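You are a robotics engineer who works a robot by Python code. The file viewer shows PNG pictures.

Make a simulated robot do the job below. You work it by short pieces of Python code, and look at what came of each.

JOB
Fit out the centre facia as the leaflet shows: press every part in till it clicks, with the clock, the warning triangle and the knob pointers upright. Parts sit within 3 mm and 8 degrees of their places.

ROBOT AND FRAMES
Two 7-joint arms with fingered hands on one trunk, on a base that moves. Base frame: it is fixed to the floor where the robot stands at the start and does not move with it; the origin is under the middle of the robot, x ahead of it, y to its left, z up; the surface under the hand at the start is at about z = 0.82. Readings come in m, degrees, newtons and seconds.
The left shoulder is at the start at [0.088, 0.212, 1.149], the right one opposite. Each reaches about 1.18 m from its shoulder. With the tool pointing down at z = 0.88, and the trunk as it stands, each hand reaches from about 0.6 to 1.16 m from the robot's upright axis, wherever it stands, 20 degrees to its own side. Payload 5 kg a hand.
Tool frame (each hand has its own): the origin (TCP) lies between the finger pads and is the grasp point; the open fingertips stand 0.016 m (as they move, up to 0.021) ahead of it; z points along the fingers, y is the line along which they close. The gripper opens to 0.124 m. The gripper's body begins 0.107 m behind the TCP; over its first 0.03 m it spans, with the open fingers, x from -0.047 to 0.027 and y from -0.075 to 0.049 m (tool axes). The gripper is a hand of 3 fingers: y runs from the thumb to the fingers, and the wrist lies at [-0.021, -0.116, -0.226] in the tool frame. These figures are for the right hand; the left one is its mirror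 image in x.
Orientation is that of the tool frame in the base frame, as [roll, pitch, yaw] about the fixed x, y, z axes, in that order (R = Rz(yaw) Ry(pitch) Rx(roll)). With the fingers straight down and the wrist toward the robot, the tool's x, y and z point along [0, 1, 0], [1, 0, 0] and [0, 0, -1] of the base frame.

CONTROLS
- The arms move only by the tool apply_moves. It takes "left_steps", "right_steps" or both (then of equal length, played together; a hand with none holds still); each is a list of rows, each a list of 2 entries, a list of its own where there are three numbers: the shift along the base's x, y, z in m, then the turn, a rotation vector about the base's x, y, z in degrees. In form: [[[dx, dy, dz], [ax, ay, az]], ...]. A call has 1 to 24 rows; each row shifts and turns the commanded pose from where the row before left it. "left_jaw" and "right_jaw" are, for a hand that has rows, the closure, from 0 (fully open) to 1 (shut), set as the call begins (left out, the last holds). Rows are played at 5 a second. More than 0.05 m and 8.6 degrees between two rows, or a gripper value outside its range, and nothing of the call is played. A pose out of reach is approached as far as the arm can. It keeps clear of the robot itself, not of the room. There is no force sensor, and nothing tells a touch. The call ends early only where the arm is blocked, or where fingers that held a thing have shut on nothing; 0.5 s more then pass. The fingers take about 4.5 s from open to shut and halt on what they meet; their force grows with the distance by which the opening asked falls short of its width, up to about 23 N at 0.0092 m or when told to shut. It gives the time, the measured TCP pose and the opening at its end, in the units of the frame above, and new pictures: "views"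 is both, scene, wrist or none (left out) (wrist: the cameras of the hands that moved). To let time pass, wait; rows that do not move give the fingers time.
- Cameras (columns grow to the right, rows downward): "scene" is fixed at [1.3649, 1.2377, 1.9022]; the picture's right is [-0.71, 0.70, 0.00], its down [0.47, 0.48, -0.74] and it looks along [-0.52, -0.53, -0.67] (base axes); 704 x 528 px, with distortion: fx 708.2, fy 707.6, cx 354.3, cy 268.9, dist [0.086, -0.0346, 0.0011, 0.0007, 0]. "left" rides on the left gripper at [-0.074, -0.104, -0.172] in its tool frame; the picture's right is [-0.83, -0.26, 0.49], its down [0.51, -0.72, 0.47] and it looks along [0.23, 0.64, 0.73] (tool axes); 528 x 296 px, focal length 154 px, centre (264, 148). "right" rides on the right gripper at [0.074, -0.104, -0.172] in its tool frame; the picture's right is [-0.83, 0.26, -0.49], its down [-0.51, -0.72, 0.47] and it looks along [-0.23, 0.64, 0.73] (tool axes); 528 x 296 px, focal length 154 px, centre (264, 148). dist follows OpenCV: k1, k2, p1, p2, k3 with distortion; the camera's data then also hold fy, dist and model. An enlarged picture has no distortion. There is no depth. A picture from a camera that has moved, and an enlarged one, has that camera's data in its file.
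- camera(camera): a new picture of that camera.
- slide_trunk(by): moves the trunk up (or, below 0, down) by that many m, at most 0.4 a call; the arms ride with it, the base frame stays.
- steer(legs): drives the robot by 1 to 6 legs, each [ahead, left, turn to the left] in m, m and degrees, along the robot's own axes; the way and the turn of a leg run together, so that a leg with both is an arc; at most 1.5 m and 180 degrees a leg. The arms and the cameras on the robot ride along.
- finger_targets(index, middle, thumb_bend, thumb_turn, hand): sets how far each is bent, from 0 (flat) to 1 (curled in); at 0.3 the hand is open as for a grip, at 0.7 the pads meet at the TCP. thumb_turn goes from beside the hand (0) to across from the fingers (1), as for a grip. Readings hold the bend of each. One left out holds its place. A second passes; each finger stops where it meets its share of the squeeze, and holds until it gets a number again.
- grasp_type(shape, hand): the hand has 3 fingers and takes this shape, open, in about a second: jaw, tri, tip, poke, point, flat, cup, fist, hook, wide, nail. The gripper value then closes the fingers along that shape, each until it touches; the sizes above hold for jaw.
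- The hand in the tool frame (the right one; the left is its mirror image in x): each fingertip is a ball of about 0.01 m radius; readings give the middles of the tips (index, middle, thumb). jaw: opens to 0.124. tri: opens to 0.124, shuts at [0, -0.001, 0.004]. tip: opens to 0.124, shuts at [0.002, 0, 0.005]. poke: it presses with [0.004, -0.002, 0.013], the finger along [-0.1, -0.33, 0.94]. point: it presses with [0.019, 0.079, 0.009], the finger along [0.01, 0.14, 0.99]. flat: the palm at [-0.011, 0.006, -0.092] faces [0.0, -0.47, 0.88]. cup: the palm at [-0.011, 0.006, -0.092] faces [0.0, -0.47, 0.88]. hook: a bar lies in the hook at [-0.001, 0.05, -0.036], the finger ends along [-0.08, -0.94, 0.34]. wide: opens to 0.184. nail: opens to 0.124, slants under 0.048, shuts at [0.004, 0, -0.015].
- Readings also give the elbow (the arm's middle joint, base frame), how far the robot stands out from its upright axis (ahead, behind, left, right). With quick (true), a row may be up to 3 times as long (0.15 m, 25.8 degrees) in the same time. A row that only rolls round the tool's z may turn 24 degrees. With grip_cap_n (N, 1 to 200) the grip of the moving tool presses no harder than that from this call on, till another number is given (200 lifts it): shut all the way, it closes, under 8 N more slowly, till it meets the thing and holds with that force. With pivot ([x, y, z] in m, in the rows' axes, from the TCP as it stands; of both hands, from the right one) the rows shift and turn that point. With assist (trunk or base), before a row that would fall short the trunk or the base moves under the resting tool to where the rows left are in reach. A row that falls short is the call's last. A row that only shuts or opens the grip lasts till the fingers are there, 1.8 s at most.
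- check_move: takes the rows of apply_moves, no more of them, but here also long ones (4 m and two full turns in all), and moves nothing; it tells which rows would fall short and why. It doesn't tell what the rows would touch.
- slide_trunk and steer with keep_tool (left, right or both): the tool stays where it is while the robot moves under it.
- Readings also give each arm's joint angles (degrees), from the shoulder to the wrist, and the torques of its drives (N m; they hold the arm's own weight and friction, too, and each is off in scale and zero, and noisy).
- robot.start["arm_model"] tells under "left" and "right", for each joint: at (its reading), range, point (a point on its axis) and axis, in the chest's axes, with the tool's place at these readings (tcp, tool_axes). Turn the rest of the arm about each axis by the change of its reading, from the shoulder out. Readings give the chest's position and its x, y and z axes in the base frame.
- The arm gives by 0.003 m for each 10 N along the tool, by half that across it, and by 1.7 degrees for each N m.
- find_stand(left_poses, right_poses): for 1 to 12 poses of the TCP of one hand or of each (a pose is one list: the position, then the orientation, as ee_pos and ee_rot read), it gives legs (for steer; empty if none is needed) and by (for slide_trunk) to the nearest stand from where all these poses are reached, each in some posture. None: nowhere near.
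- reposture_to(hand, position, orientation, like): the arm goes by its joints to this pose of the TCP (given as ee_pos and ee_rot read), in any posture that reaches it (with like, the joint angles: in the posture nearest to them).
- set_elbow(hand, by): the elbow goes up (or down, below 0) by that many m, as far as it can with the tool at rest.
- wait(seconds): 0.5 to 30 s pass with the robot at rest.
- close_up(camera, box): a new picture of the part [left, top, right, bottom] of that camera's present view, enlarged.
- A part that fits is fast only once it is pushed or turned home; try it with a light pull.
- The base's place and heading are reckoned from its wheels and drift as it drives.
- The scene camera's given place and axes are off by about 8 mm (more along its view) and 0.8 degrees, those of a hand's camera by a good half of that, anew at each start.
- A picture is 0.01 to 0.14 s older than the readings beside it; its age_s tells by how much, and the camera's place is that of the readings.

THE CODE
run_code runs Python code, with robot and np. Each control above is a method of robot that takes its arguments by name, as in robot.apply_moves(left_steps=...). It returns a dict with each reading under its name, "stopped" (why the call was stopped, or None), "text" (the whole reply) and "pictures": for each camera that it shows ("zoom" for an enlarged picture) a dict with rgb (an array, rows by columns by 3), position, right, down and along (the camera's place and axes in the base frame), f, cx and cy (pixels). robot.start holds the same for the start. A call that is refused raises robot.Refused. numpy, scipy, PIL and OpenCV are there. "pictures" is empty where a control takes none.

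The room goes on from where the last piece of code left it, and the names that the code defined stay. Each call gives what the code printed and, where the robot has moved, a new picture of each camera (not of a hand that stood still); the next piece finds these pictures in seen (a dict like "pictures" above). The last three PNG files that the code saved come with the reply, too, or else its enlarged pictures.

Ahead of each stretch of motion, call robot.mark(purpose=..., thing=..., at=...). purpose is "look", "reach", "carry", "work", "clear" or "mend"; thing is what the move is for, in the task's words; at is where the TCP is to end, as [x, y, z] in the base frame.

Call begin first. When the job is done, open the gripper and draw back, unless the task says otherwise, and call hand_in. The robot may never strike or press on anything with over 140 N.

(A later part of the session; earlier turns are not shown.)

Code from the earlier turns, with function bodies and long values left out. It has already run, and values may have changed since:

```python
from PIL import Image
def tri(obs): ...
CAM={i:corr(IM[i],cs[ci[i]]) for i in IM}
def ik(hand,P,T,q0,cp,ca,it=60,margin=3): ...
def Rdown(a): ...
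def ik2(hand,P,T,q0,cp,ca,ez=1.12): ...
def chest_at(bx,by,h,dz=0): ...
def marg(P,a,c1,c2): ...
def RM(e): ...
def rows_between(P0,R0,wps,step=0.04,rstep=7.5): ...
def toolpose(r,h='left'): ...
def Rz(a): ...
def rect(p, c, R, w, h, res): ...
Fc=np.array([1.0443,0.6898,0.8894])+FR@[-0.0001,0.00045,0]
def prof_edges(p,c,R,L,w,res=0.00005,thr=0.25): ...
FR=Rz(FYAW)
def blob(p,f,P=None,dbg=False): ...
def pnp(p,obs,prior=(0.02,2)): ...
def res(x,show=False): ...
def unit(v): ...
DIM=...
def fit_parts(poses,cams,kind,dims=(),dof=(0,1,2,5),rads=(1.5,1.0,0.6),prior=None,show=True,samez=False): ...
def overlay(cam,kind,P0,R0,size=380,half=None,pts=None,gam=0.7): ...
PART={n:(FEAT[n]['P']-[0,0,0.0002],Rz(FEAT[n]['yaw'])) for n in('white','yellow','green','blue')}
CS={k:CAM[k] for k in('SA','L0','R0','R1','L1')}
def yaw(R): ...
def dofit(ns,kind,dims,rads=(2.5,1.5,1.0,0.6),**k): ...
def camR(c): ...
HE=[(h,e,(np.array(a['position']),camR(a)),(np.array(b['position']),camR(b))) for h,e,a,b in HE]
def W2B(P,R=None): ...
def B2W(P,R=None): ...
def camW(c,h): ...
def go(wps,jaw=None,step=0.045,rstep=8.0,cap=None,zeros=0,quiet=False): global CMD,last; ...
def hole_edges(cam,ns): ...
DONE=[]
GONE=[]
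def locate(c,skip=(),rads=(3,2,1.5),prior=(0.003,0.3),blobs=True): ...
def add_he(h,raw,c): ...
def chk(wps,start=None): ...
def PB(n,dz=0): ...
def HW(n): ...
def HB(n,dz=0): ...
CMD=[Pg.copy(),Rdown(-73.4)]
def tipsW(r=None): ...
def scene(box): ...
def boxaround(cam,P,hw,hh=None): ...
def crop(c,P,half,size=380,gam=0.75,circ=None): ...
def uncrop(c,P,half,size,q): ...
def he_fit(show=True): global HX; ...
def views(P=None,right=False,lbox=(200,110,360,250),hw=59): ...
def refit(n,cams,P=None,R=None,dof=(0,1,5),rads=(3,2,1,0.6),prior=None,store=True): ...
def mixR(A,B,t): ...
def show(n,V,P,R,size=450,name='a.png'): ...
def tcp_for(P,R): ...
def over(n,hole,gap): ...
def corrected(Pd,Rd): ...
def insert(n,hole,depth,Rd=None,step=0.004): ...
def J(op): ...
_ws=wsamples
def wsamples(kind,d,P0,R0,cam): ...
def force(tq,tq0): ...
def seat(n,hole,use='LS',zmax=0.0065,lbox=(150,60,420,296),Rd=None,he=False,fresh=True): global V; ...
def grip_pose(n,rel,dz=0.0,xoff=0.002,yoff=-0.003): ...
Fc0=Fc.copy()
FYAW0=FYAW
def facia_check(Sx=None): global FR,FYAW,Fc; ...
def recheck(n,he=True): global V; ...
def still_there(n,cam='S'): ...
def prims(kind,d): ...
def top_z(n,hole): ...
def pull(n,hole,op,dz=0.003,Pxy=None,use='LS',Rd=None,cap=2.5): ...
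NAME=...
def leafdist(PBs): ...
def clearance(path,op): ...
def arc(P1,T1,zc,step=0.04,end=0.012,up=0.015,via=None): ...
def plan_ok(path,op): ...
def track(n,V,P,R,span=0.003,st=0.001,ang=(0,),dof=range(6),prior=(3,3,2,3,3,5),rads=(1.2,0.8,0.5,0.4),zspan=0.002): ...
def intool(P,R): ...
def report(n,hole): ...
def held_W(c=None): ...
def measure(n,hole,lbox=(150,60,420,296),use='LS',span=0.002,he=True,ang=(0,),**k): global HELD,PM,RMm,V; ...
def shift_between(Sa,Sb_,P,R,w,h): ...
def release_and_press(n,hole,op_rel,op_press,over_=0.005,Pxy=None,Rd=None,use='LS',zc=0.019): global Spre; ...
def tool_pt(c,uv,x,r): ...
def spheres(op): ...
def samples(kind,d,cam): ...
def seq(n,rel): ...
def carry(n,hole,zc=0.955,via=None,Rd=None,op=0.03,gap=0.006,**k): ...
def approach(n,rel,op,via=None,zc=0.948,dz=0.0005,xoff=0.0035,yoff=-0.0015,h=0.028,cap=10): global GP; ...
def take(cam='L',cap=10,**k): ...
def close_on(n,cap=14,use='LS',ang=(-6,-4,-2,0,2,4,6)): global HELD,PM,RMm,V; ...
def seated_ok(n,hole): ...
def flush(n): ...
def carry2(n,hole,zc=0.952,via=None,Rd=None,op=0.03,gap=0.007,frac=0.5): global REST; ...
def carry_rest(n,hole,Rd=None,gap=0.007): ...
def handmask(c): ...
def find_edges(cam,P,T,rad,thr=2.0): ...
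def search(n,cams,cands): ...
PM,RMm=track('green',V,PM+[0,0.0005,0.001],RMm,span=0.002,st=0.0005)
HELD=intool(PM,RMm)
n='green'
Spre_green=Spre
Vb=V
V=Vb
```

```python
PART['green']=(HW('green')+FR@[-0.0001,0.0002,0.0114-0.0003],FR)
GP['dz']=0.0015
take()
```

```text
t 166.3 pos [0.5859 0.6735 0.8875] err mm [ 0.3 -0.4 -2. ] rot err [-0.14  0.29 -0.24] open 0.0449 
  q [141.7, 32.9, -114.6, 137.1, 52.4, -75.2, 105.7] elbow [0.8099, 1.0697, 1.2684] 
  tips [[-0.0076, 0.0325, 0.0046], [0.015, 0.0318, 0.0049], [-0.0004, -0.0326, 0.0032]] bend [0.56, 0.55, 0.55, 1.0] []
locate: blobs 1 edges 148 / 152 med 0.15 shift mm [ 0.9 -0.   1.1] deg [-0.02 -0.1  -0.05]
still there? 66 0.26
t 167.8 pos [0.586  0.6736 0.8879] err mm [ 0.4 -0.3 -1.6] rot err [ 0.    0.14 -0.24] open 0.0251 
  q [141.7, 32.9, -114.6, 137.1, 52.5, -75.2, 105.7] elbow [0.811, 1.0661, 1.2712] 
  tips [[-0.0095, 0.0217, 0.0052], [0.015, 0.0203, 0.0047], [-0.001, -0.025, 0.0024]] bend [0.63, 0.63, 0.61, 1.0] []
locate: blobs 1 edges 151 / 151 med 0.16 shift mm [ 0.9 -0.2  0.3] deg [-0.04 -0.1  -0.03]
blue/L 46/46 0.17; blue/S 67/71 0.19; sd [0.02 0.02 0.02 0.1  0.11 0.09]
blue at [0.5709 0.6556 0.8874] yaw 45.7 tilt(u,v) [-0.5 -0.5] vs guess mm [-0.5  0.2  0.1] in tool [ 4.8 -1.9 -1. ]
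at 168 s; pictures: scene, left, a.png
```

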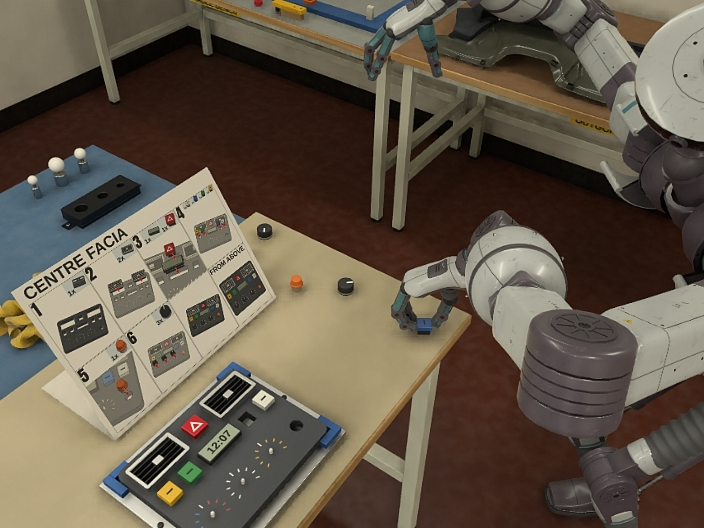

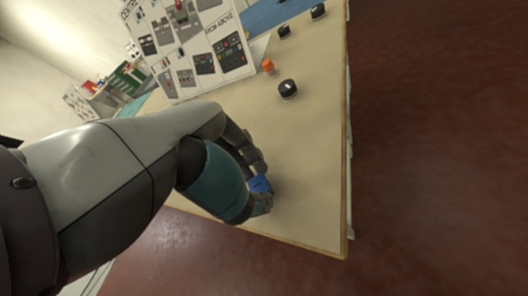

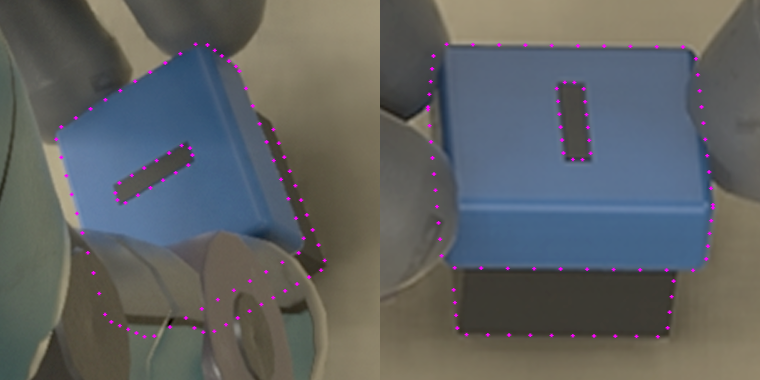

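```python
n='blue'; carry(n,n,zc=0.95,gap=0.007)
```

```text
14 every row is in reach leaflet clearance (0.118, (13, 4))
t 171.2 pos [0.9725 0.6223 0.9201] err mm [-0.3 -1.7 -0.4] rot err [-0.06  0.17  0.04] open 0.0239 
  q [133.7, 44.5, -107.8, 81.8, 106.8, -44.4, -10.8] elbow [0.8272, 1.1509, 1.2072] 
  tips [[-0.0095, 0.0217, 0.0052], [0.0157, 0.0207, 0.006], [-0.001, -0.025, 0.0024]] bend [0.63, 0.63, 0.61, 1.0] []
locate: blobs 21 edges 168 / 197 med 0.26 shift mm [0.8 0.3 0.1] deg [-0.07 -0.15  0.04]
blue/L 46/46 0.16; blue/S 66/68 0.18; sd [0.02 0.03 0.03 0.15 0.09 0.09]
blue at [0.9643 0.5973 0.9197] yaw 9.8 tilt(u,v) [ 1.6 -0.1] vs guess mm [0.1 0.3 0. ] in tool [ 4.9 -2.3 -1. ]
plug end vs hole (u,v,z) mm [-1.32  0.04  5.55] yaw err -0.51
at 171 s; pictures: scene, left, a.png
```

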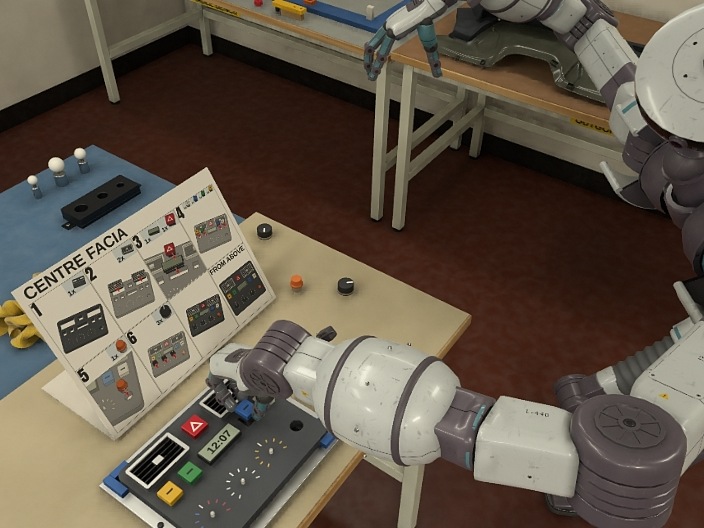

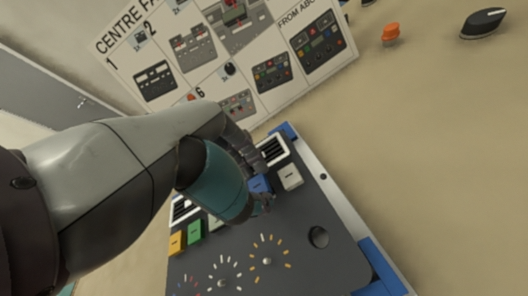

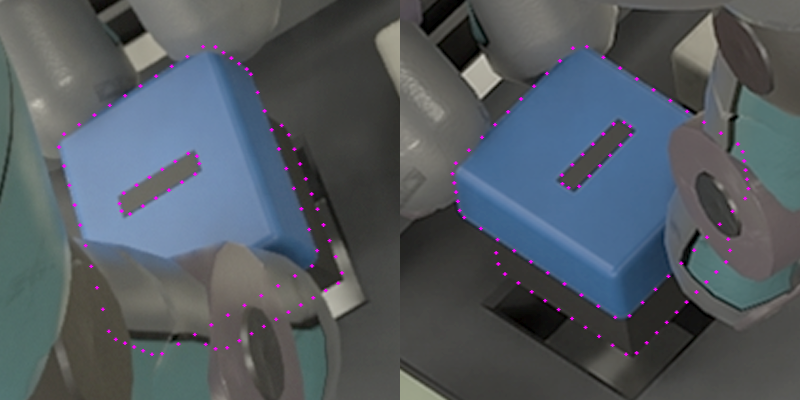

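```python
insert(n,n,0.0048,step=0.003); measure(n,n,span=0.001,zspan=0.001)
if seated_ok(n,n): ok=release_and_press(n,n,0.034,0.001,Pxy=HB(n)-CMD[1]@[0.003,-0.0015,0],zc=0.018); Spre_blue=Spre
```

```text
t 172.4 pos [0.9736 0.6245 0.9104] err mm [0.1 0.4 0.3] rot err [ 0.11 -0.    0.13] open 0.0239 
  q [133.9, 44.5, -109.0, 83.0, 103.6, -43.1, -8.3] elbow [0.829, 1.1543, 1.2044] 
  tips [[-0.0095, 0.0217, 0.0052], [0.0156, 0.0205, 0.0052], [-0.001, -0.025, 0.0024]] bend [0.63, 0.63, 0.61, 1.0] []
locate: blobs 21 edges 167 / 194 med 0.27 shift mm [ 0.6 -0.7  0.2] deg [ 0.02 -0.02  0.05]
blue/L 34/34 0.25; blue/S 53/56 0.26; sd [0.03 0.03 0.04 0.21 0.31 0.12]
blue at [0.9643 0.598  0.9096] yaw 10.3 tilt(u,v) [-0.5  0.6] vs guess mm [ 0.2 -0.1 -0. ] in tool [ 5.1 -2.2 -1. ]
plug end vs hole (u,v,z) mm [-0.37  0.44 -4.52] yaw err -0.0
locate: blobs 21 edges 173 / 198 med 0.28 shift mm [ 0.4  0.6 -0.7] deg [ 0.05  0.01 -0.16]
blue/L 46/47 0.21; blue/S 23/24 0.21; sd [0.03 0.04 0.04 0.23 0.29 0.13]
blue seat (u,v,z) mm [-0.16  0.49  0.99] yaw err 1.2 tilt [0.1 0.6]
t 177.4 pos [0.972  0.6242 0.9144] err mm [-2.5 -0.5  4.5] rot err [ 0.11 -0.    0.13] open 0.0002 
  q [133.7, 44.6, -108.3, 82.9, 103.5, -43.7, -8.4] elbow [0.8278, 1.1549, 1.208] 
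  tips [[-0.007, 0.0048, 0.0046], [0.0159, 0.0034, 0.0023], [0.0007, -0.0089, 0.0031]] bend [0.71, 0.72, 0.71, 1.0] []
locate: blobs 21 edges 181 / 205 med 0.26 shift mm [ 1.2  0.7 -0.7] deg [ 0.06  0.02 -0.13]
blue/L 7/8 0.12; blue/S 37/43 0.16; sd [0.04 0.05 0.06 0.31 0.47 0.17]
blue seat (u,v,z) mm [-0.18 -0.54 -0.17] yaw err 0.7 tilt [-0.4  0.3]
at 177 s; pictures: scene, left, a.png
```

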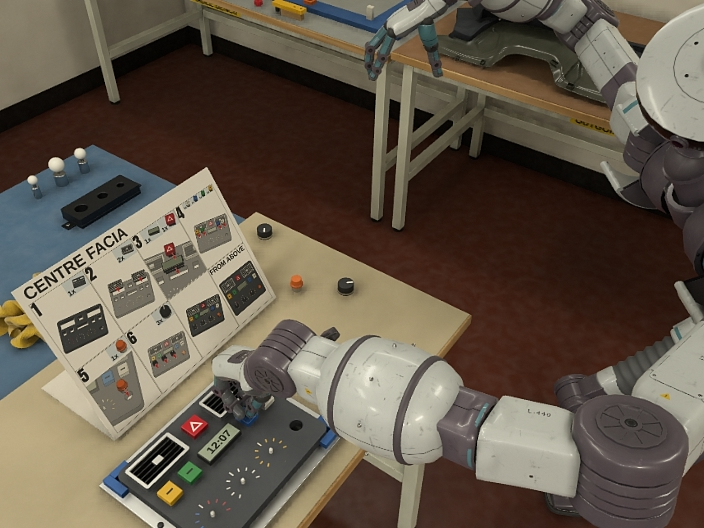

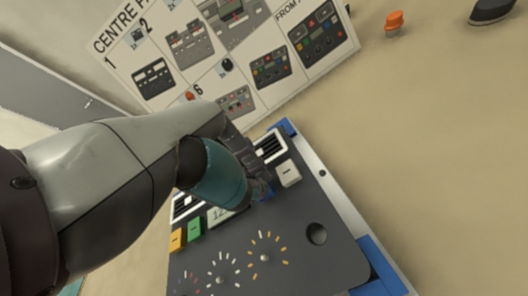

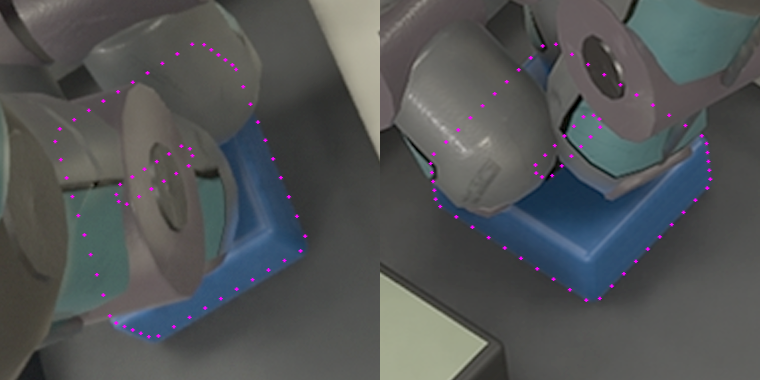

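```python
DONE.append('blue')
PART['blue']=(HW('blue')+FR@[-0.0001,0.0001,0.0114-0.0003],FR)
robot.mark(purpose='reach',thing=NAME['light'],at=PB('light').tolist())
go([(CMD[0]+[0,0,0.010],CMD[1],0.012)],quiet=True)
approach('light',-105,0.040,zc=0.945,dz=0.0,xoff=0.004,yoff=-0.0005,via=[0.70,0.55],h=0.026)
Vb=V; seat('blue','blue',use='S'); V=Vb; show('light',V,*PART['light'],size=380)
```

```text
14 every row is in reach leaflet clearance (0.034, (13, 1))
t 181.3 pos [0.6893 0.4195 0.9172] err mm [-0.6  0.9 -3.1] rot err [-0.07  0.12  0.04] open 0.0362 
  q [133.0, 20.7, -105.0, 85.7, 102.6, -42.4, -3.5] elbow [0.7933, 0.9595, 1.217] 
  tips [[-0.0088, 0.0295, 0.0057], [0.0158, 0.0289, 0.0049], [0.0005, -0.0301, 0.0039]] bend [0.57, 0.57, 0.58, 1.0] []
facia shift mm/deg [ 0.15 -0.62 -0.  ] 25
locate: blobs 2 edges 193 / 204 med 0.22 shift mm [ 0.  -0.2 -0.3] deg [-0.05  0.04  0.  ]
light/L 57/60 0.10; light/S 74/77 0.19; sd [ 0.02  0.01 47.84]
light [0.6751 0.3907 0.8931] 0.0 moved mm [-0.  0.  0.] deg [0. 0. 0.]
in tool [ 5.1  0.7 22.8]
blue/S 66/66 0.11; sd [0.19 0.29 0.47 0.26 0.38 0.19]
blue seat (u,v,z) mm [-0.17  0.06 -0.38] yaw err 0.5 tilt [0.  0.3]
at 181 s; pictures: scene, left, a.png
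```

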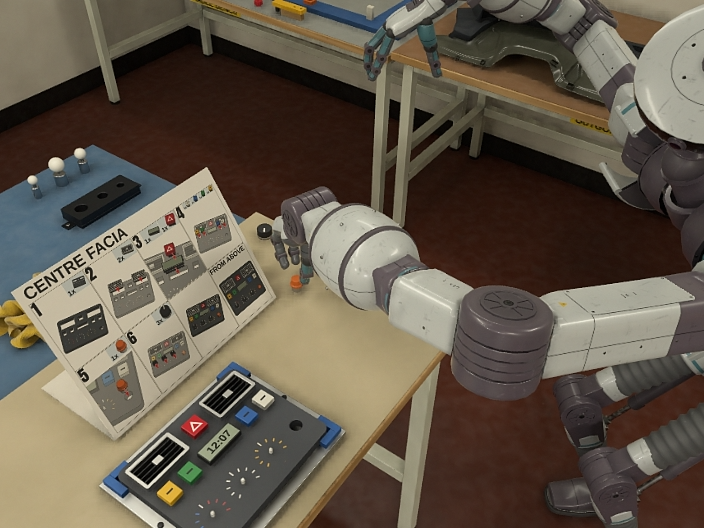

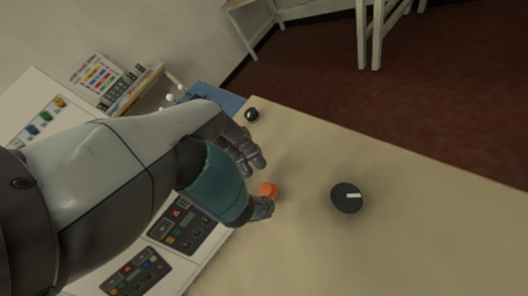

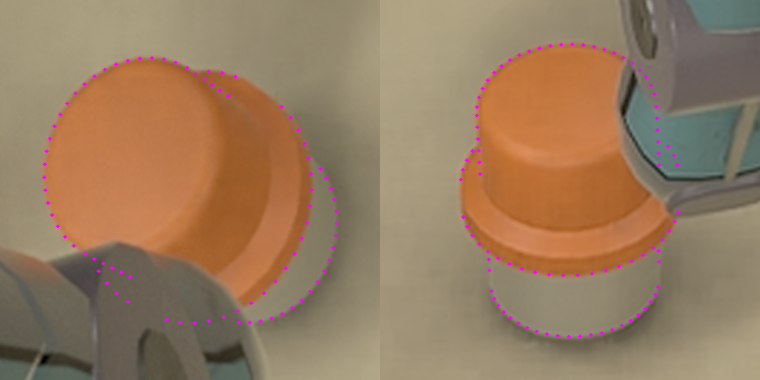

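```python
GP['dz']=0.0008
take(cap=12,ang=(0,))
```

```text
t 182.3 pos [0.6899 0.4184 0.8945] err mm [ 0.  -0.2 -0.6] rot err [ 0.15  0.17 -0.06] open 0.0362 
  q [131.2, 20.4, -106.0, 85.4, 101.3, -40.8, -3.5] elbow [0.7951, 0.9567, 1.2059] 
  tips [[-0.0088, 0.0295, 0.0057], [0.0158, 0.0289, 0.0049], [0.0005, -0.0301, 0.0039]] bend [0.57, 0.57, 0.58, 1.0] []
locate: blobs 2 edges 134 / 143 med 0.21 shift mm [ 0.1  0.4 -0.5] deg [-0.24  0.19  0.08]
still there? 61 0.47
t 184.0 pos [0.6894 0.4193 0.8945] err mm [-0.5  0.7 -0.6] rot err [ 0.02  0.1  -0.06] open 0.0091 
  q [131.2, 20.4, -106.0, 85.5, 101.3, -40.8, -3.5] elbow [0.7951, 0.9567, 1.2059] 
  tips [[-0.0089, 0.013, 0.0056], [0.0164, 0.0155, 0.0053], [-0.0004, -0.0175, 0.0041]] bend [0.67, 0.66, 0.66, 1.0] []
locate: blobs 2 edges 135 / 144 med 0.23 shift mm [ 1.6  1.4 -0.7] deg [-0.22  0.32  0.01]
light/L 17/20 0.33; light/S 62/71 0.19; sd [0.06 0.09 0.06 0.21 0.19 4.96]
light at [0.6752 0.3899 0.8926] yaw 0.4 tilt(u,v) [-0.5 -1.4] vs guess mm [ 0.1 -0.7 -0.7] in tool [ 6.2  1.4 -1.2]
at 184 s; pictures: scene, left, a.png
```

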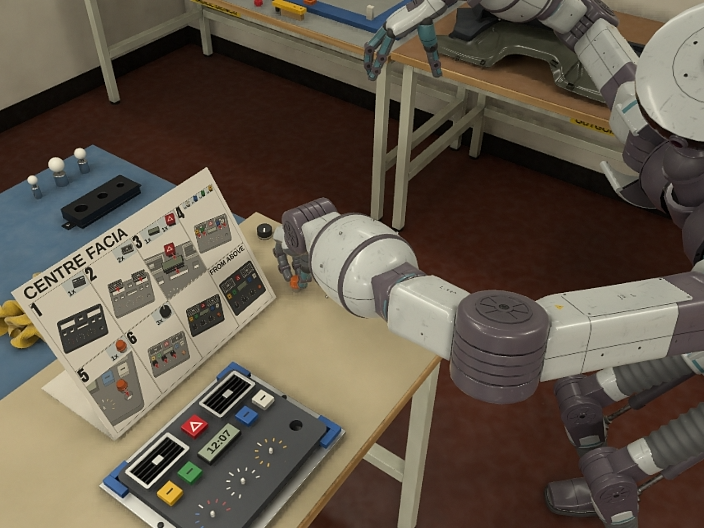

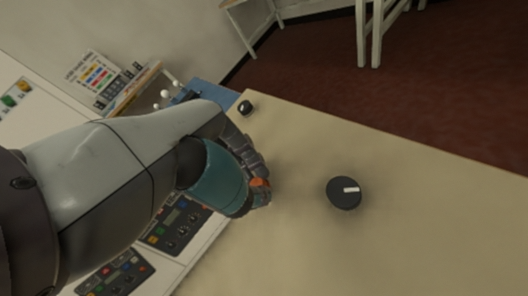

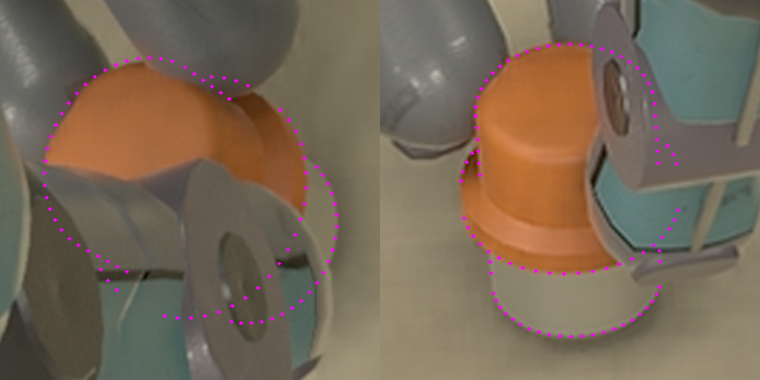

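```python
n='light'; Rl=Rz(45); carry(n,n,zc=0.955,gap=0.007,via=[0.70,0.60],Rd=Rl,op=0.02)
```

```text
14 every row is in reach leaflet clearance (0.032, (0, 1))
t 187.3 pos [0.9181 0.6911 0.9249] err mm [-1.1  0.  -1.1] rot err [-0.12  0.02  0.16] open 0.0074 
  q [145.1, 52.8, -119.8, 104.8, 75.9, -42.4, 39.7] elbow [0.8093, 1.2334, 1.25] 
  tips [[-0.009, 0.0114, 0.0049], [0.0159, 0.0159, 0.0059], [-0.0004, -0.0175, 0.0041]] bend [0.68, 0.66, 0.67, 1.0] []
locate: blobs 0 edges 100 / 107 med 0.24 shift mm [-1.5 -0.7 -0.3] deg [-0.04 -0.14  0.2 ]
light/L 19/20 0.19; light/S 60/64 0.19; sd [0.04 0.05 0.03 0.17 0.16 4.97]
light at [0.9114 0.6658 0.9232] yaw 45.0 tilt(u,v) [1.4 1. ] vs guess mm [ 0.1  0.4 -1.1] in tool [ 6.4  1.1 -0.1]
plug end vs hole (u,v,z) mm [-2.52  0.33  3.33] yaw err 34.47
at 187 s; pictures: scene, left, a.png
```

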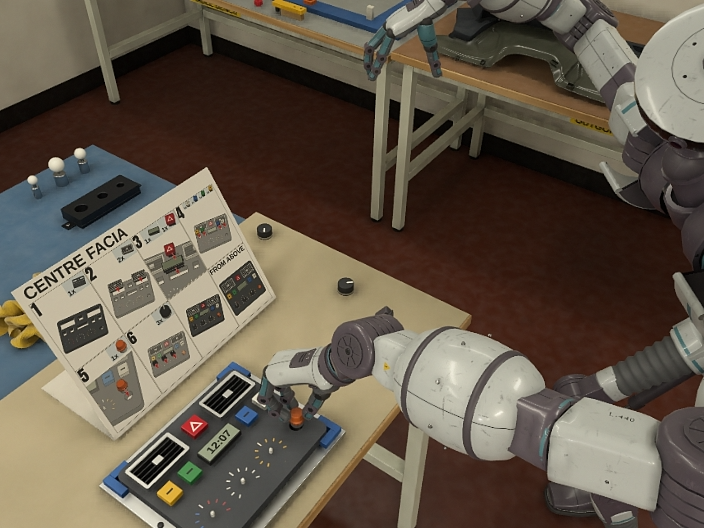

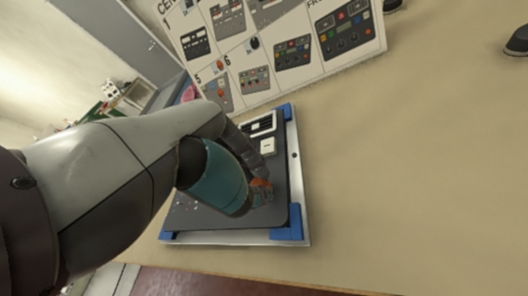

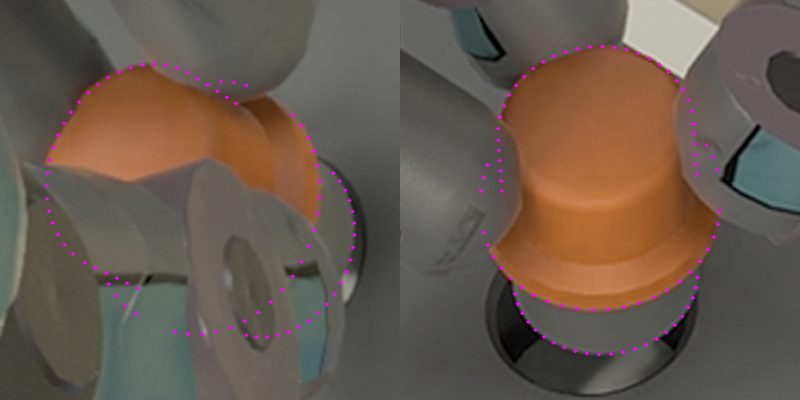

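```python
Rl=Rz(yaw(RMm)); insert(n,n,0.009,Rd=Rl,step=0.003); measure(n,n,span=0.001,zspan=0.001)
```

```text
t 188.8 pos [0.9199 0.6904 0.912 ] err mm [-1.1 -0.2 -1.5] rot err [-0.16  0.19  0.07] open 0.0074 
  q [145.1, 51.9, -121.1, 104.8, 73.9, -42.2, 41.0] elbow [0.8126, 1.228, 1.2529] 
  tips [[-0.009, 0.0114, 0.0049], [0.0159, 0.0159, 0.0059], [-0.0004, -0.0175, 0.0041]] bend [0.68, 0.66, 0.67, 1.0] []
locate: blobs 0 edges 92 / 96 med 0.22 shift mm [-0.1  0.1 -0.1] deg [-0.05 -0.1   0.32]
light/L 11/11 0.26; light/S 41/43 0.23; sd [0.12 0.11 0.07 0.62 0.58 4.97]
light at [0.9131 0.6649 0.9108] yaw 45.2 tilt(u,v) [-0.9 -0.1] vs guess mm [-0.3 -0.1  0. ] in tool [ 6.2  1.  -0.1]
plug end vs hole (u,v,z) mm [ 0.21 -0.25 -9.1 ] yaw err 34.7
at 189 s; pictures: scene, left, a.png
```

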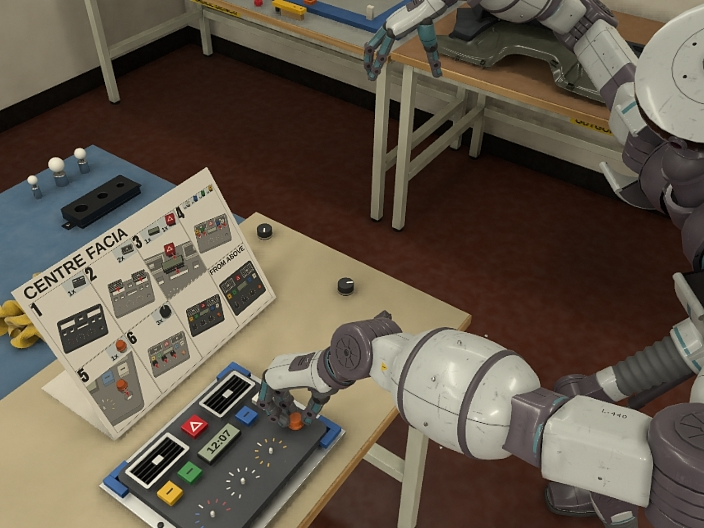

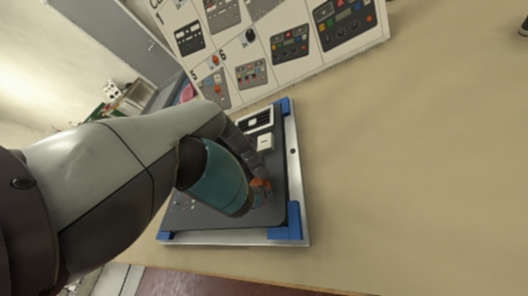

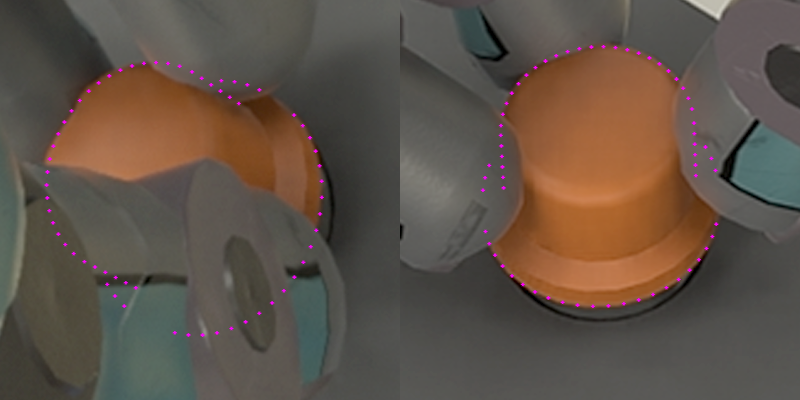

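```python
robot.mark(purpose='work',thing=NAME[n],at=(CMD[0]-[0,0,0.005]).tolist())
go([(CMD[0]-[0,0,0.0095],CMD[1],0.0032)])
seat(n,n,Rd=Rl); print((intool(*PART[n])[0]*1e3).round(1))
```

```text
t 189.8 pos [0.9187 0.6904 0.9063] err mm [-2.3 -0.2  2.3] rot err [-0.25  0.13  0.17] open 0.0083 
  q [144.4, 51.9, -121.0, 104.7, 73.1, -41.9, 41.5] elbow [0.8137, 1.2253, 1.2478] 
  tips [[-0.0076, 0.0118, 0.0054], [0.016, 0.0149, 0.0057], [-0.0004, -0.0175, 0.0041]] bend [0.69, 0.66, 0.67, 1.0] []
locate: blobs 1 edges 91 / 95 med 0.24 shift mm [-0.9 -0.7 -2. ] deg [-0.02 -0.1   0.19]
light/S 21/24 0.20; sd [0.25 0.32 0.56 1.21 0.57 2.99]
light seat (u,v,z) mm [-0.02 -0.05  0.1 ] yaw err -0.1 tilt [-0.1 -2.1]
[ 6.7  0.5 -2.4]
at 190 s; pictures: scene, left, a.png
```

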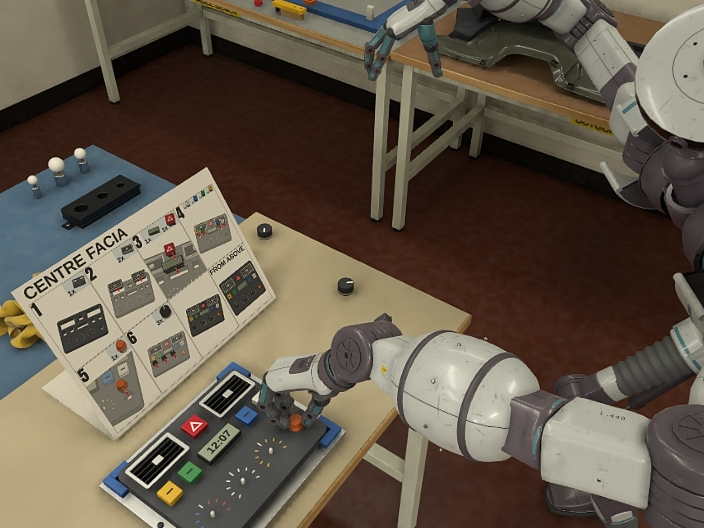

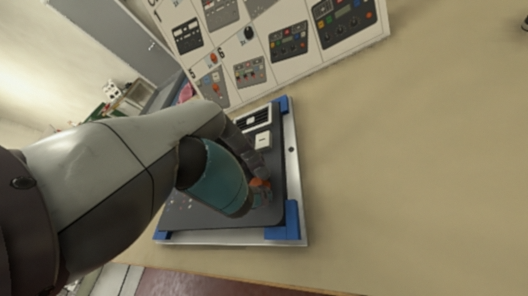

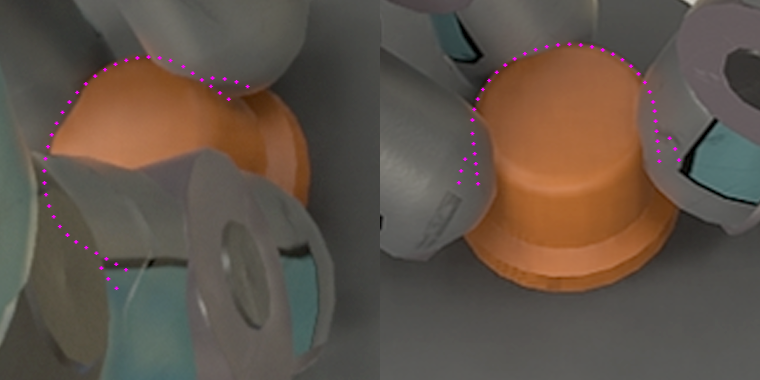

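```python
def wsamples(kind,d,P0,R0,cam):
    P,T,Vv,ID=_ws(kind,d,P0,R0,cam)
    if P0[0]>0.89:
        plug=(ID==2) if kind=='light' else (ID==1) if kind!='knob' else ID<0
        Vv=Vv&(P[:,2]>Fc[2]+np.where(plug,0.001,-0.002))
    return P,T,Vv,ID
facia_check(); seat(n,n,Rd=Rl); print((intool(*PART[n])[0]*1e3).round(1))
```

```text
facia shift mm/deg [ 0.15 -0.62  0.  ] 25
locate: blobs 1 edges 93 / 98 med 0.25 shift mm [-0.9 -0.6 -1.8] deg [-0.02 -0.08  0.17]
light/L 9/9 0.24; light/S 40/44 0.19; sd [0.11 0.11 0.05 0.65 0.62 2.99]
light seat (u,v,z) mm [-0.2  -0.19 -0.73] yaw err -0.1 tilt [ 0.4 -0.2]
[ 6.5  0.6 -1.5]
at 190 s; pictures: a.png
```

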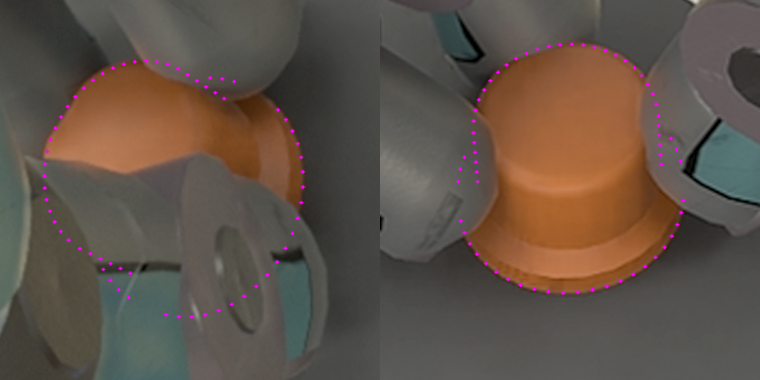

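```python
Spress=V['S']
def pull_in_grip(n,hole,Rd,lift):
    robot.mark(purpose='work',thing=NAME[n]+' (light pull)',at=(CMD[0]+[0,0,lift]).tolist())
    go([(CMD[0]+[0,0,lift-0.004],CMD[1],0.002),(CMD[0]+[0,0,lift],CMD[1],0.0015)],jaw=1.0,cap=2.5)
    seat(n,hole,Rd=Rd); print((intool(*PART[n])[0]*1e3).round(1))
pull_in_grip(n,n,Rl,0.0075)
shift_between(Spress,V['S'],HW(n)+Rz(50)@[0.012,0,0.003],Rz(50),0.005,0.008)
```

```text
t 191.3 pos [0.9198 0.6898 0.9092] err mm [-1.2 -0.8 -2.3] rot err [-0.16  0.19  0.07] open 0.0082 
  q [144.5, 52.0, -120.7, 104.7, 73.6, -42.2, 41.0] elbow [0.8164, 1.226, 1.2483] 
  tips [[-0.0101, 0.0126, 0.0047], [0.0154, 0.0162, 0.0057], [-0.0003, -0.0175, 0.0035]] bend [0.67, 0.66, 0.67, 1.0] []
locate: blobs 0 edges 90 / 94 med 0.23 shift mm [-1.9 -2.6 -1.1] deg [ 0.19 -0.28  0.45]
light/L 14/19 0.25; light/S 44/45 0.19; sd [0.08 0.07 0.04 0.37 0.41 2.98]
light seat (u,v,z) mm [-0.44 -0.25 -0.72] yaw err -0.0 tilt [-0.6 -0.9]
[6.5 1.2 0.9]
patch moved: dz -0.00 mm, across 0.00, match 0.99
at 191 s; pictures: scene, a.png
```

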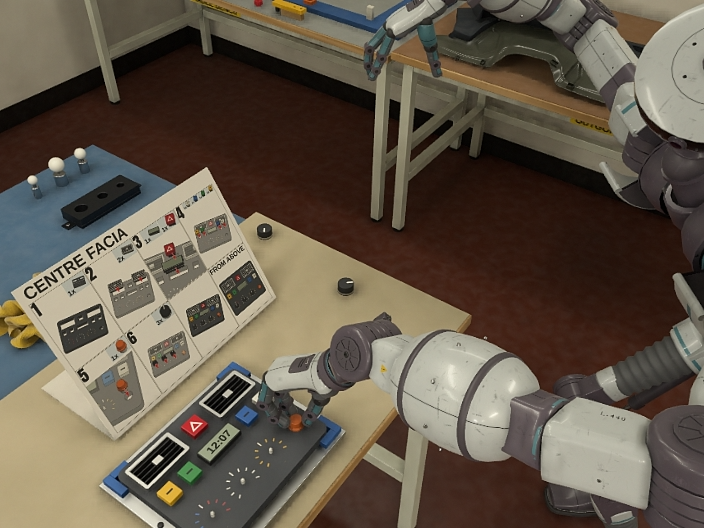

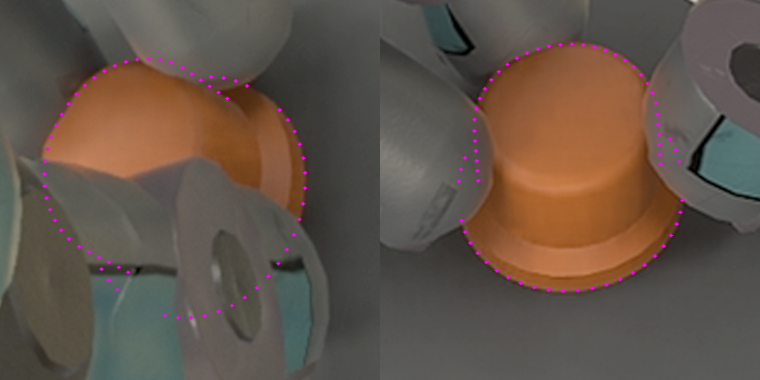

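```python
DONE.append('light'); PART['light']=(HW('light')+[0,0,0.0165],Rl)
for nm,ob in(('s1',[('SB',1089,616),('L1',419,466),('R0',463,87)]),('s2',[('SB',923,793),('L1',287,488),('R0',574,47)]),('s3',[('SB',746,985),('L1',171,508),('R0',669,14)])):
    X,e=tri([(CAM[c],u,v) for c,u,v in ob]); print(nm,(Rz(FYAW0).T@(X-Fc0)*1e3).round(1),e)
for a in range(-70,11,10):
    Pg,Tg=grip_pose('kC',a-yaw(PART['kC'][1]),xoff=0.004,yoff=0); print(a,clearance([(Pg+[0,0,h],Tg) for h in(0,0.015,0.03)],0.05))
def seqk(n,a,hole):
    rel=a-yaw(PART[n][1]); Pg,Tg=grip_pose(n,rel); Tp=Rdown(11.4+rel)
    return [(Pg+[0,0,.05],Tg),(Pg,Tg),(np.array([0.7,0.58,0.95]),mixR(Tg,Tp,0.4)),(HB(hole,.06),Tp),(HB(hole,.02),Tp)]
print('kA',chk(seqk('kA',-135,'s2'))); print('kC',chk(seqk('kC',-45,'s3')))
for a in(-20,0,20): print('kB',a,chk(seqk('kB',a,'s1')))
Image.fromarray(np.hstack([crop(CAM['SB'],Fc0+Rz(FYAW0)@[u,0,0.004],0.01,300) for u in(-0.0677,0,0.0677)]+[crop(CAM['R0'],Fc0+Rz(FYAW0)@[-0.0677,0,0.004],0.015,300)])).save('a.png')
```

```text
s1 [-67.8  -0.    8.9] [0.0003, 0.0003, 0.0001]
s2 [-0.5 -0.1  9.1] [0.0004, 0.0002, 0.0003]
s3 [67.3 -0.1  9. ] [0.0002, 0.0002, 0.0001]
-70 (0.008, (1, 10))
-60 (0.015, (1, 10))
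-50 (0.017, (2, 9))
-40 (0.015, (2, 9))
-30 (0.014, (2, 9))
-20 (0.012, (2, 9))
-10 (0.011, (2, 9))
0 (0.011, (2, 9))
10 (0.011, (2, 9))
kA (9, 'every row is in reach')
kC (6, 'every row is in reach')
kB -20 (8, 'every row is in reach')
kB 0 (8, 'left hand would fall short: row 2, 3 (row 2: joint 2 at its end (1 is at the shoulder); short by 0.003 m and 0.0 degrees; another posture of the arm reaches the last pose; with assist the robot looks for a place from which the rows are in reach)')
kB 20 (9, 'left hand would fall short: row 3, 4 (row 3: joint 2 at its end (1 is at the shoulder); short by 0.037 m and 6.0 degrees; another posture of the arm reaches the last pose; with assist the robot looks for a place from which the rows are in reach)')
at 191 s; pictures: scene, a.png
```

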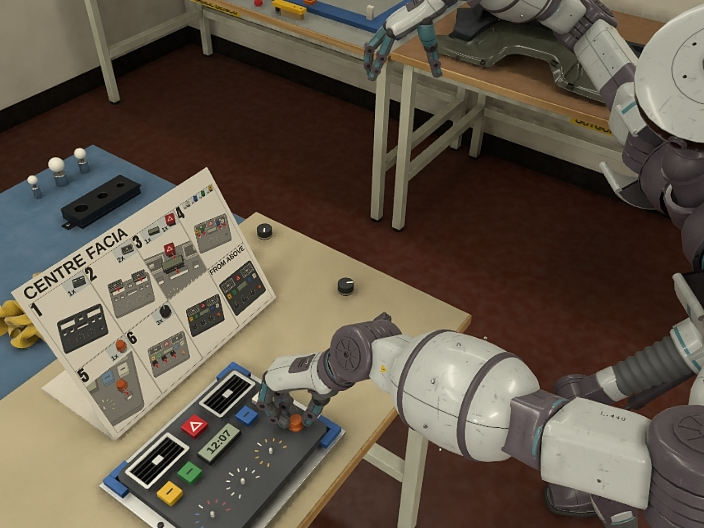

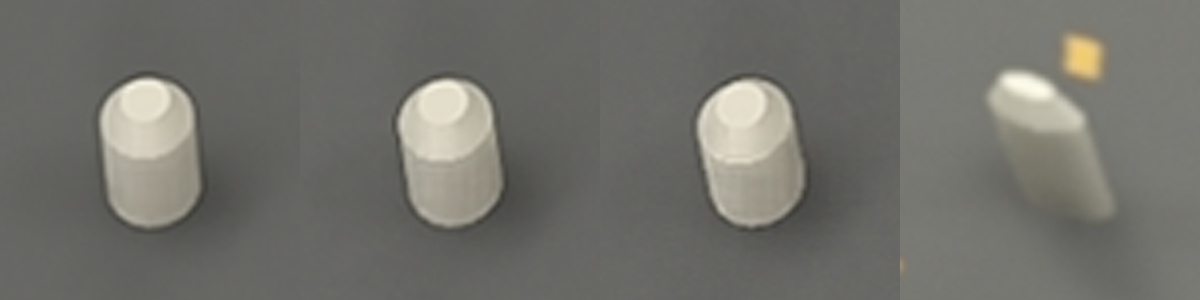

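```python
PART['kA']=(PART['kA'][0],Rz(-125.5))
approach('kA',-128-yaw(PART['kA'][1]),0.050,zc=0.945,dz=-0.0005,xoff=0.0045,yoff=-0.0005,h=0.027,cap=14)
```

```text
15 every row is in reach leaflet clearance (0.105, (9, 4))
t 194.5 pos [0.6157 0.4907 0.9094] err mm [-0.6 -0.7 -1.3] rot err [ 0.16 -0.12  0.04] open 0.0482 
  q [130.7, 25.4, -102.2, 96.4, 111.4, -46.1, -25.6] elbow [0.8085, 0.9926, 1.204] 
  tips [[-0.0094, 0.0345, 0.0046], [0.0143, 0.0341, 0.0051], [-0.0005, -0.0346, 0.003]] bend [0.54, 0.54, 0.55, 1.0] []
facia shift mm/deg [ 0.16 -0.17 -0.1 ] 25
locate: blobs 1 edges 59 / 59 med 0.16 shift mm [-0.5  1.9 -1.2] deg [-0.65 -0.08  0.49]
kA/L 57/58 0.14; kA/S 39/42 0.24; sd [0.02 0.02 0.21]
kA [0.6016 0.4636 0.8829] -125.5 moved mm [0. 0. 0.] deg [0. 0. 0.]
in tool [ 5.9 -0.5 24. ]
at 194 s; pictures: scene, left, a.png
```

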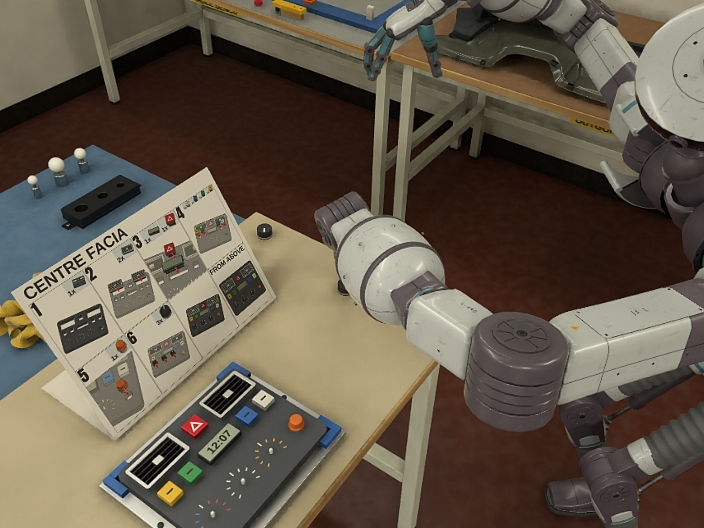

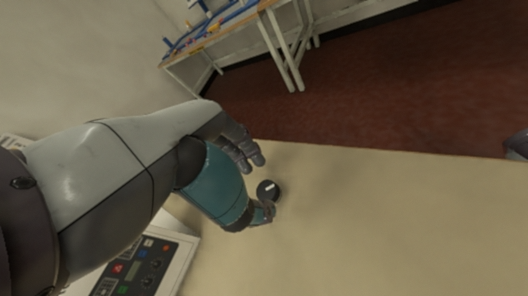

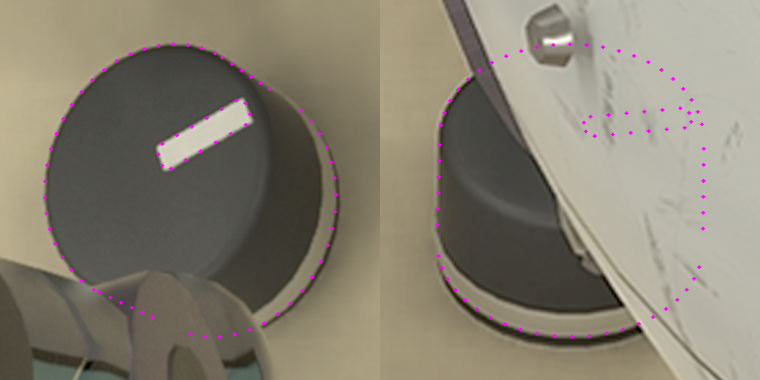

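```python
HE.pop(); he_fit(False)
_locate=locate
def locate(c,skip=(),**k):
    try:
        return _locate(c,skip=skip,**k)
    except Exception as e:
        print('locate failed',type(e).__name__); return c
def take_knob(n):
    global V,PM,RMm,HELD
    Pg,Tg=grip_pose(**GP); go([(Pg,Tg,0.010)])
    V=views(PART[n][0]); P,R=track(n,{'L':V['L']},*PART[n],span=0.004,zspan=0,prior=(3,3,0.15,0.3,0.3,5))
    if np.linalg.norm(P-PART[n][0])>0.003: print('moved?'); show(n,V,P,R); return
    go([],jaw=1.0,cap=14,zeros=1); GONE.append(n)
    V=views(PART[n][0]); PM,RMm=track(n,{'L':V['L']},P,R,span=0.004,zspan=0,ang=(-6,-3,0,3,6),prior=(3,3,0.15,0.7,0.7,5)); HELD=intool(PM,RMm); show(n,V,PM,RMm,size=380)
take_knob('kA')
```

```text
t 195.6 pos [0.6163 0.4914 0.8827] err mm [-0. -0. -1.] rot err [ 0.16 -0.12  0.04] open 0.0482 
  q [129.6, 25.1, -103.9, 96.2, 110.5, -44.1, -26.2] elbow [0.8104, 0.9931, 1.1923] 
  tips [[-0.0094, 0.0345, 0.0046], [0.0143, 0.0341, 0.0051], [-0.0005, -0.0346, 0.003]] bend [0.54, 0.54, 0.55, 1.0] []
kA/L 54/54 0.17; sd [0.03 0.09 0.11 0.24 0.19 0.35]
kA at [0.6006 0.4622 0.8828] yaw -126.3 tilt(u,v) [-0.4 -0.8] vs guess mm [-1.  -1.4 -0.1] in tool [ 5.6  0.1 -3.7]
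t 197.5 pos [0.6171 0.4913 0.8817] err mm [ 0.8 -0.1 -2. ] rot err [ 0.1  -0.2   0.05] open 0.0247 
  q [129.7, 25.2, -103.8, 96.3, 110.5, -44.1, -26.2] elbow [0.809, 0.9911, 1.1936] 
  tips [[-0.0091, 0.0179, 0.0057], [0.0158, 0.02, 0.0049], [-0.0009, -0.0251, 0.0038]] bend [0.65, 0.63, 0.6, 1.0] []
kA/L 32/33 0.18; sd [0.04 0.12 0.15 0.31 0.22 0.35]
kA at [0.6018 0.4636 0.8829] yaw -125.1 tilt(u,v) [-0.2 -2.2] vs guess mm [1.1 1.4 0.1] in tool [ 6.4 -0.4 -1.8]
at 197 s; pictures: scene, left, a.png
```

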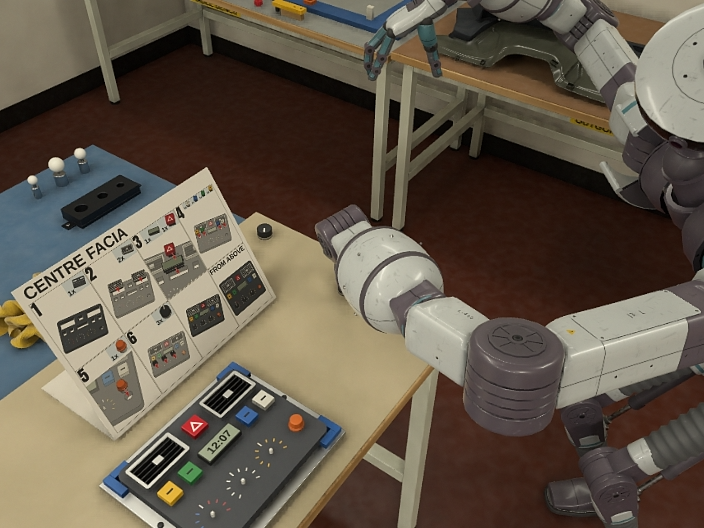

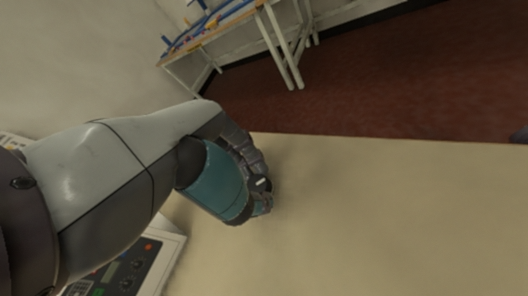

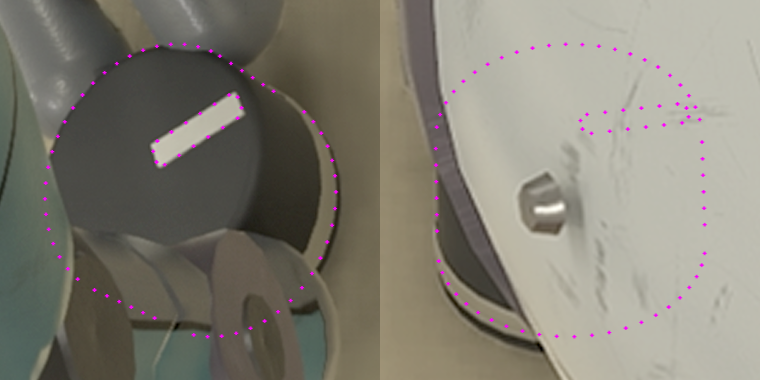

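```python
_samples2=samples
def samples(kind,d,cam):
    P,T,Vv,ID=_samples2(kind,d,cam)
    if kind=='knob':
        th=np.linspace(0,2*np.pi,48,endpoint=False)+0.05; N=np.c_[np.cos(th),np.sin(th),0*th];Tt=np.c_[-np.sin(th),np.cos(th),0*th]; vis=N@unit(cam*[1,1,0])>0.45
        if np.hypot(*cam[:2])/cam[2]<0.95: Vv=Vv&(P[:,2]>-d['H']+0.5)
        for z in(d['b0'],d['b1']):
            P=np.vstack([P,N*d['Rb']-[0,0,z]]);T=np.vstack([T,Tt]);Vv=np.r_[Vv,vis];ID=np.r_[ID,[0]*48]
    return P,T,Vv,ID
DIM['knob'].update(H=22,R2=17,b0=16.8,b1=20.3,Rb=17.1)
ps,d,_=fit_parts({n:PART[n] for n in('kA','kB','kC')},{k:CS[k] for k in('SA','L0','R1')},'knob',dims=('R','R2','H','b0','b1','Rb','r','p0','p1','pw'),rads=(0.8,0.5,0.4),samez=True); DIM['knob']=d; PART.update(ps)
print({k:round(v,2) for k,v in d.items()}); print({n:(P.round(4),round(yaw(R),1)) for n,(P,R) in ps.items()})
PM,RMm=track('kA',{'L':V['L']},PM,Rz(yaw(RMm)),span=0.001,st=0.0005,zspan=0,prior=(3,3,0.15,0.7,0.7,5)); HELD=intool(PM,RMm)
Image.fromarray(np.hstack([overlay(CS['SA'],'knob',*PART['kA']),overlay(CS['R1'],'knob',*PART['kA']),overlay(V['L'],'knob',PM,RMm)])).save('a.png')
```

```text
kA/SA 106/106 0.17; kA/L0 86/86 0.08; kA/R1 85/85 0.17; kB/SA 106/106 0.19; kB/L0 85/85 0.11; kB/R1 105/106 0.33; kC/L0 85/85 0.08; kC/R1 105/106 0.30; sd [0.02 0.01 0.03 0.17]
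{'R': 17.01, 'H': 22.36, 'r': 2.31, 'p0': 1.77, 'p1': 15.36, 'pw': 3.72, 'R2': 17.14, 'b0': 16.27, 'b1': 20.5, 'Rb': 17.18}
{'kA': (array([0.6016, 0.4636, 0.8832]), -126.5), 'kB': (array([0.6107, 0.2047, 0.8832]), 139.1), 'kC': (array([0.6953, 0.2381, 0.8832]), -67.1)}
kA/L 38/39 0.20; sd [0.04 0.12 0.16 0.37 0.29 0.37]
kA at [0.6018 0.4637 0.8831] yaw -125.0 tilt(u,v) [ 0.  -1.7] vs guess mm [0.  0.1 0.2] in tool [ 6.3 -0.5 -2. ]
at 197 s; pictures: a.png
```

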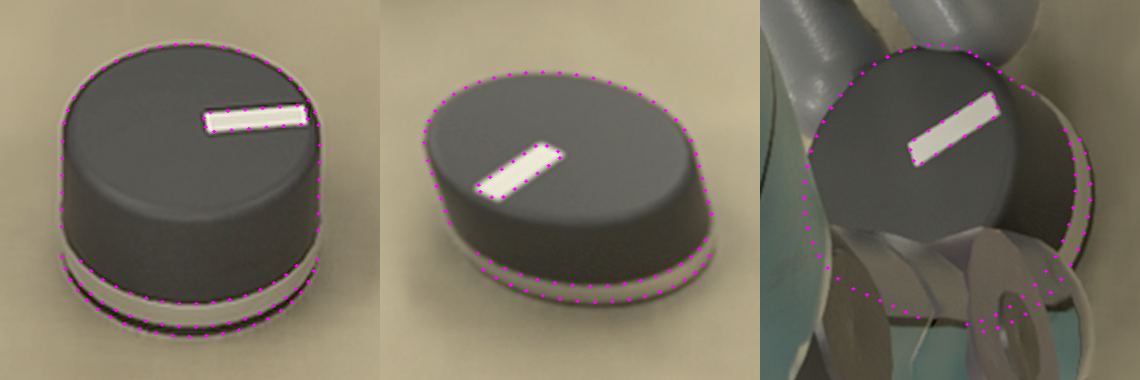

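```python
n='kA'; carry2(n,'s2',zc=0.96,gap=0.017,via=[0.76,0.64],frac=0.45)
```

```text
23 every row is in reach leaflet clearance (0.125, (4, 4))
t 200.0 pos [0.7682 0.6052 0.9585] err mm [ 0.7  0.2 -1.5] rot err [-0.22  0.25 -0.02] open 0.0235 
  q [148.0, 41.2, -117.0, 112.1, 75.6, -46.4, 48.9] elbow [0.8105, 1.1434, 1.2969] 
  tips [[-0.0077, 0.0164, 0.0052], [0.0153, 0.0197, 0.0034], [0.0004, -0.0254, 0.0024]] bend [0.65, 0.64, 0.6, 1.0] []
locate: blobs 16 edges 178 / 189 med 0.28 shift mm [ 0.8  1.9 -0.2] deg [-0.17 -0.12 -0.38]
kA/L 35/41 0.40; kA/S 68/76 0.29; sd [0.03 0.05 0.03 0.29 0.19 0.33]
kA at [0.7575 0.5841 0.9598] yaw -68.2 tilt(u,v) [0.1 0.5] vs guess mm [-0.1  0.8  0.9] in tool [ 6.5 -1.3 -2.9]
plug end vs hole (u,v,z) mm [-301.24  -52.47   48.01] yaw err -78.65
at 200 s; pictures: scene, left, a.png
```

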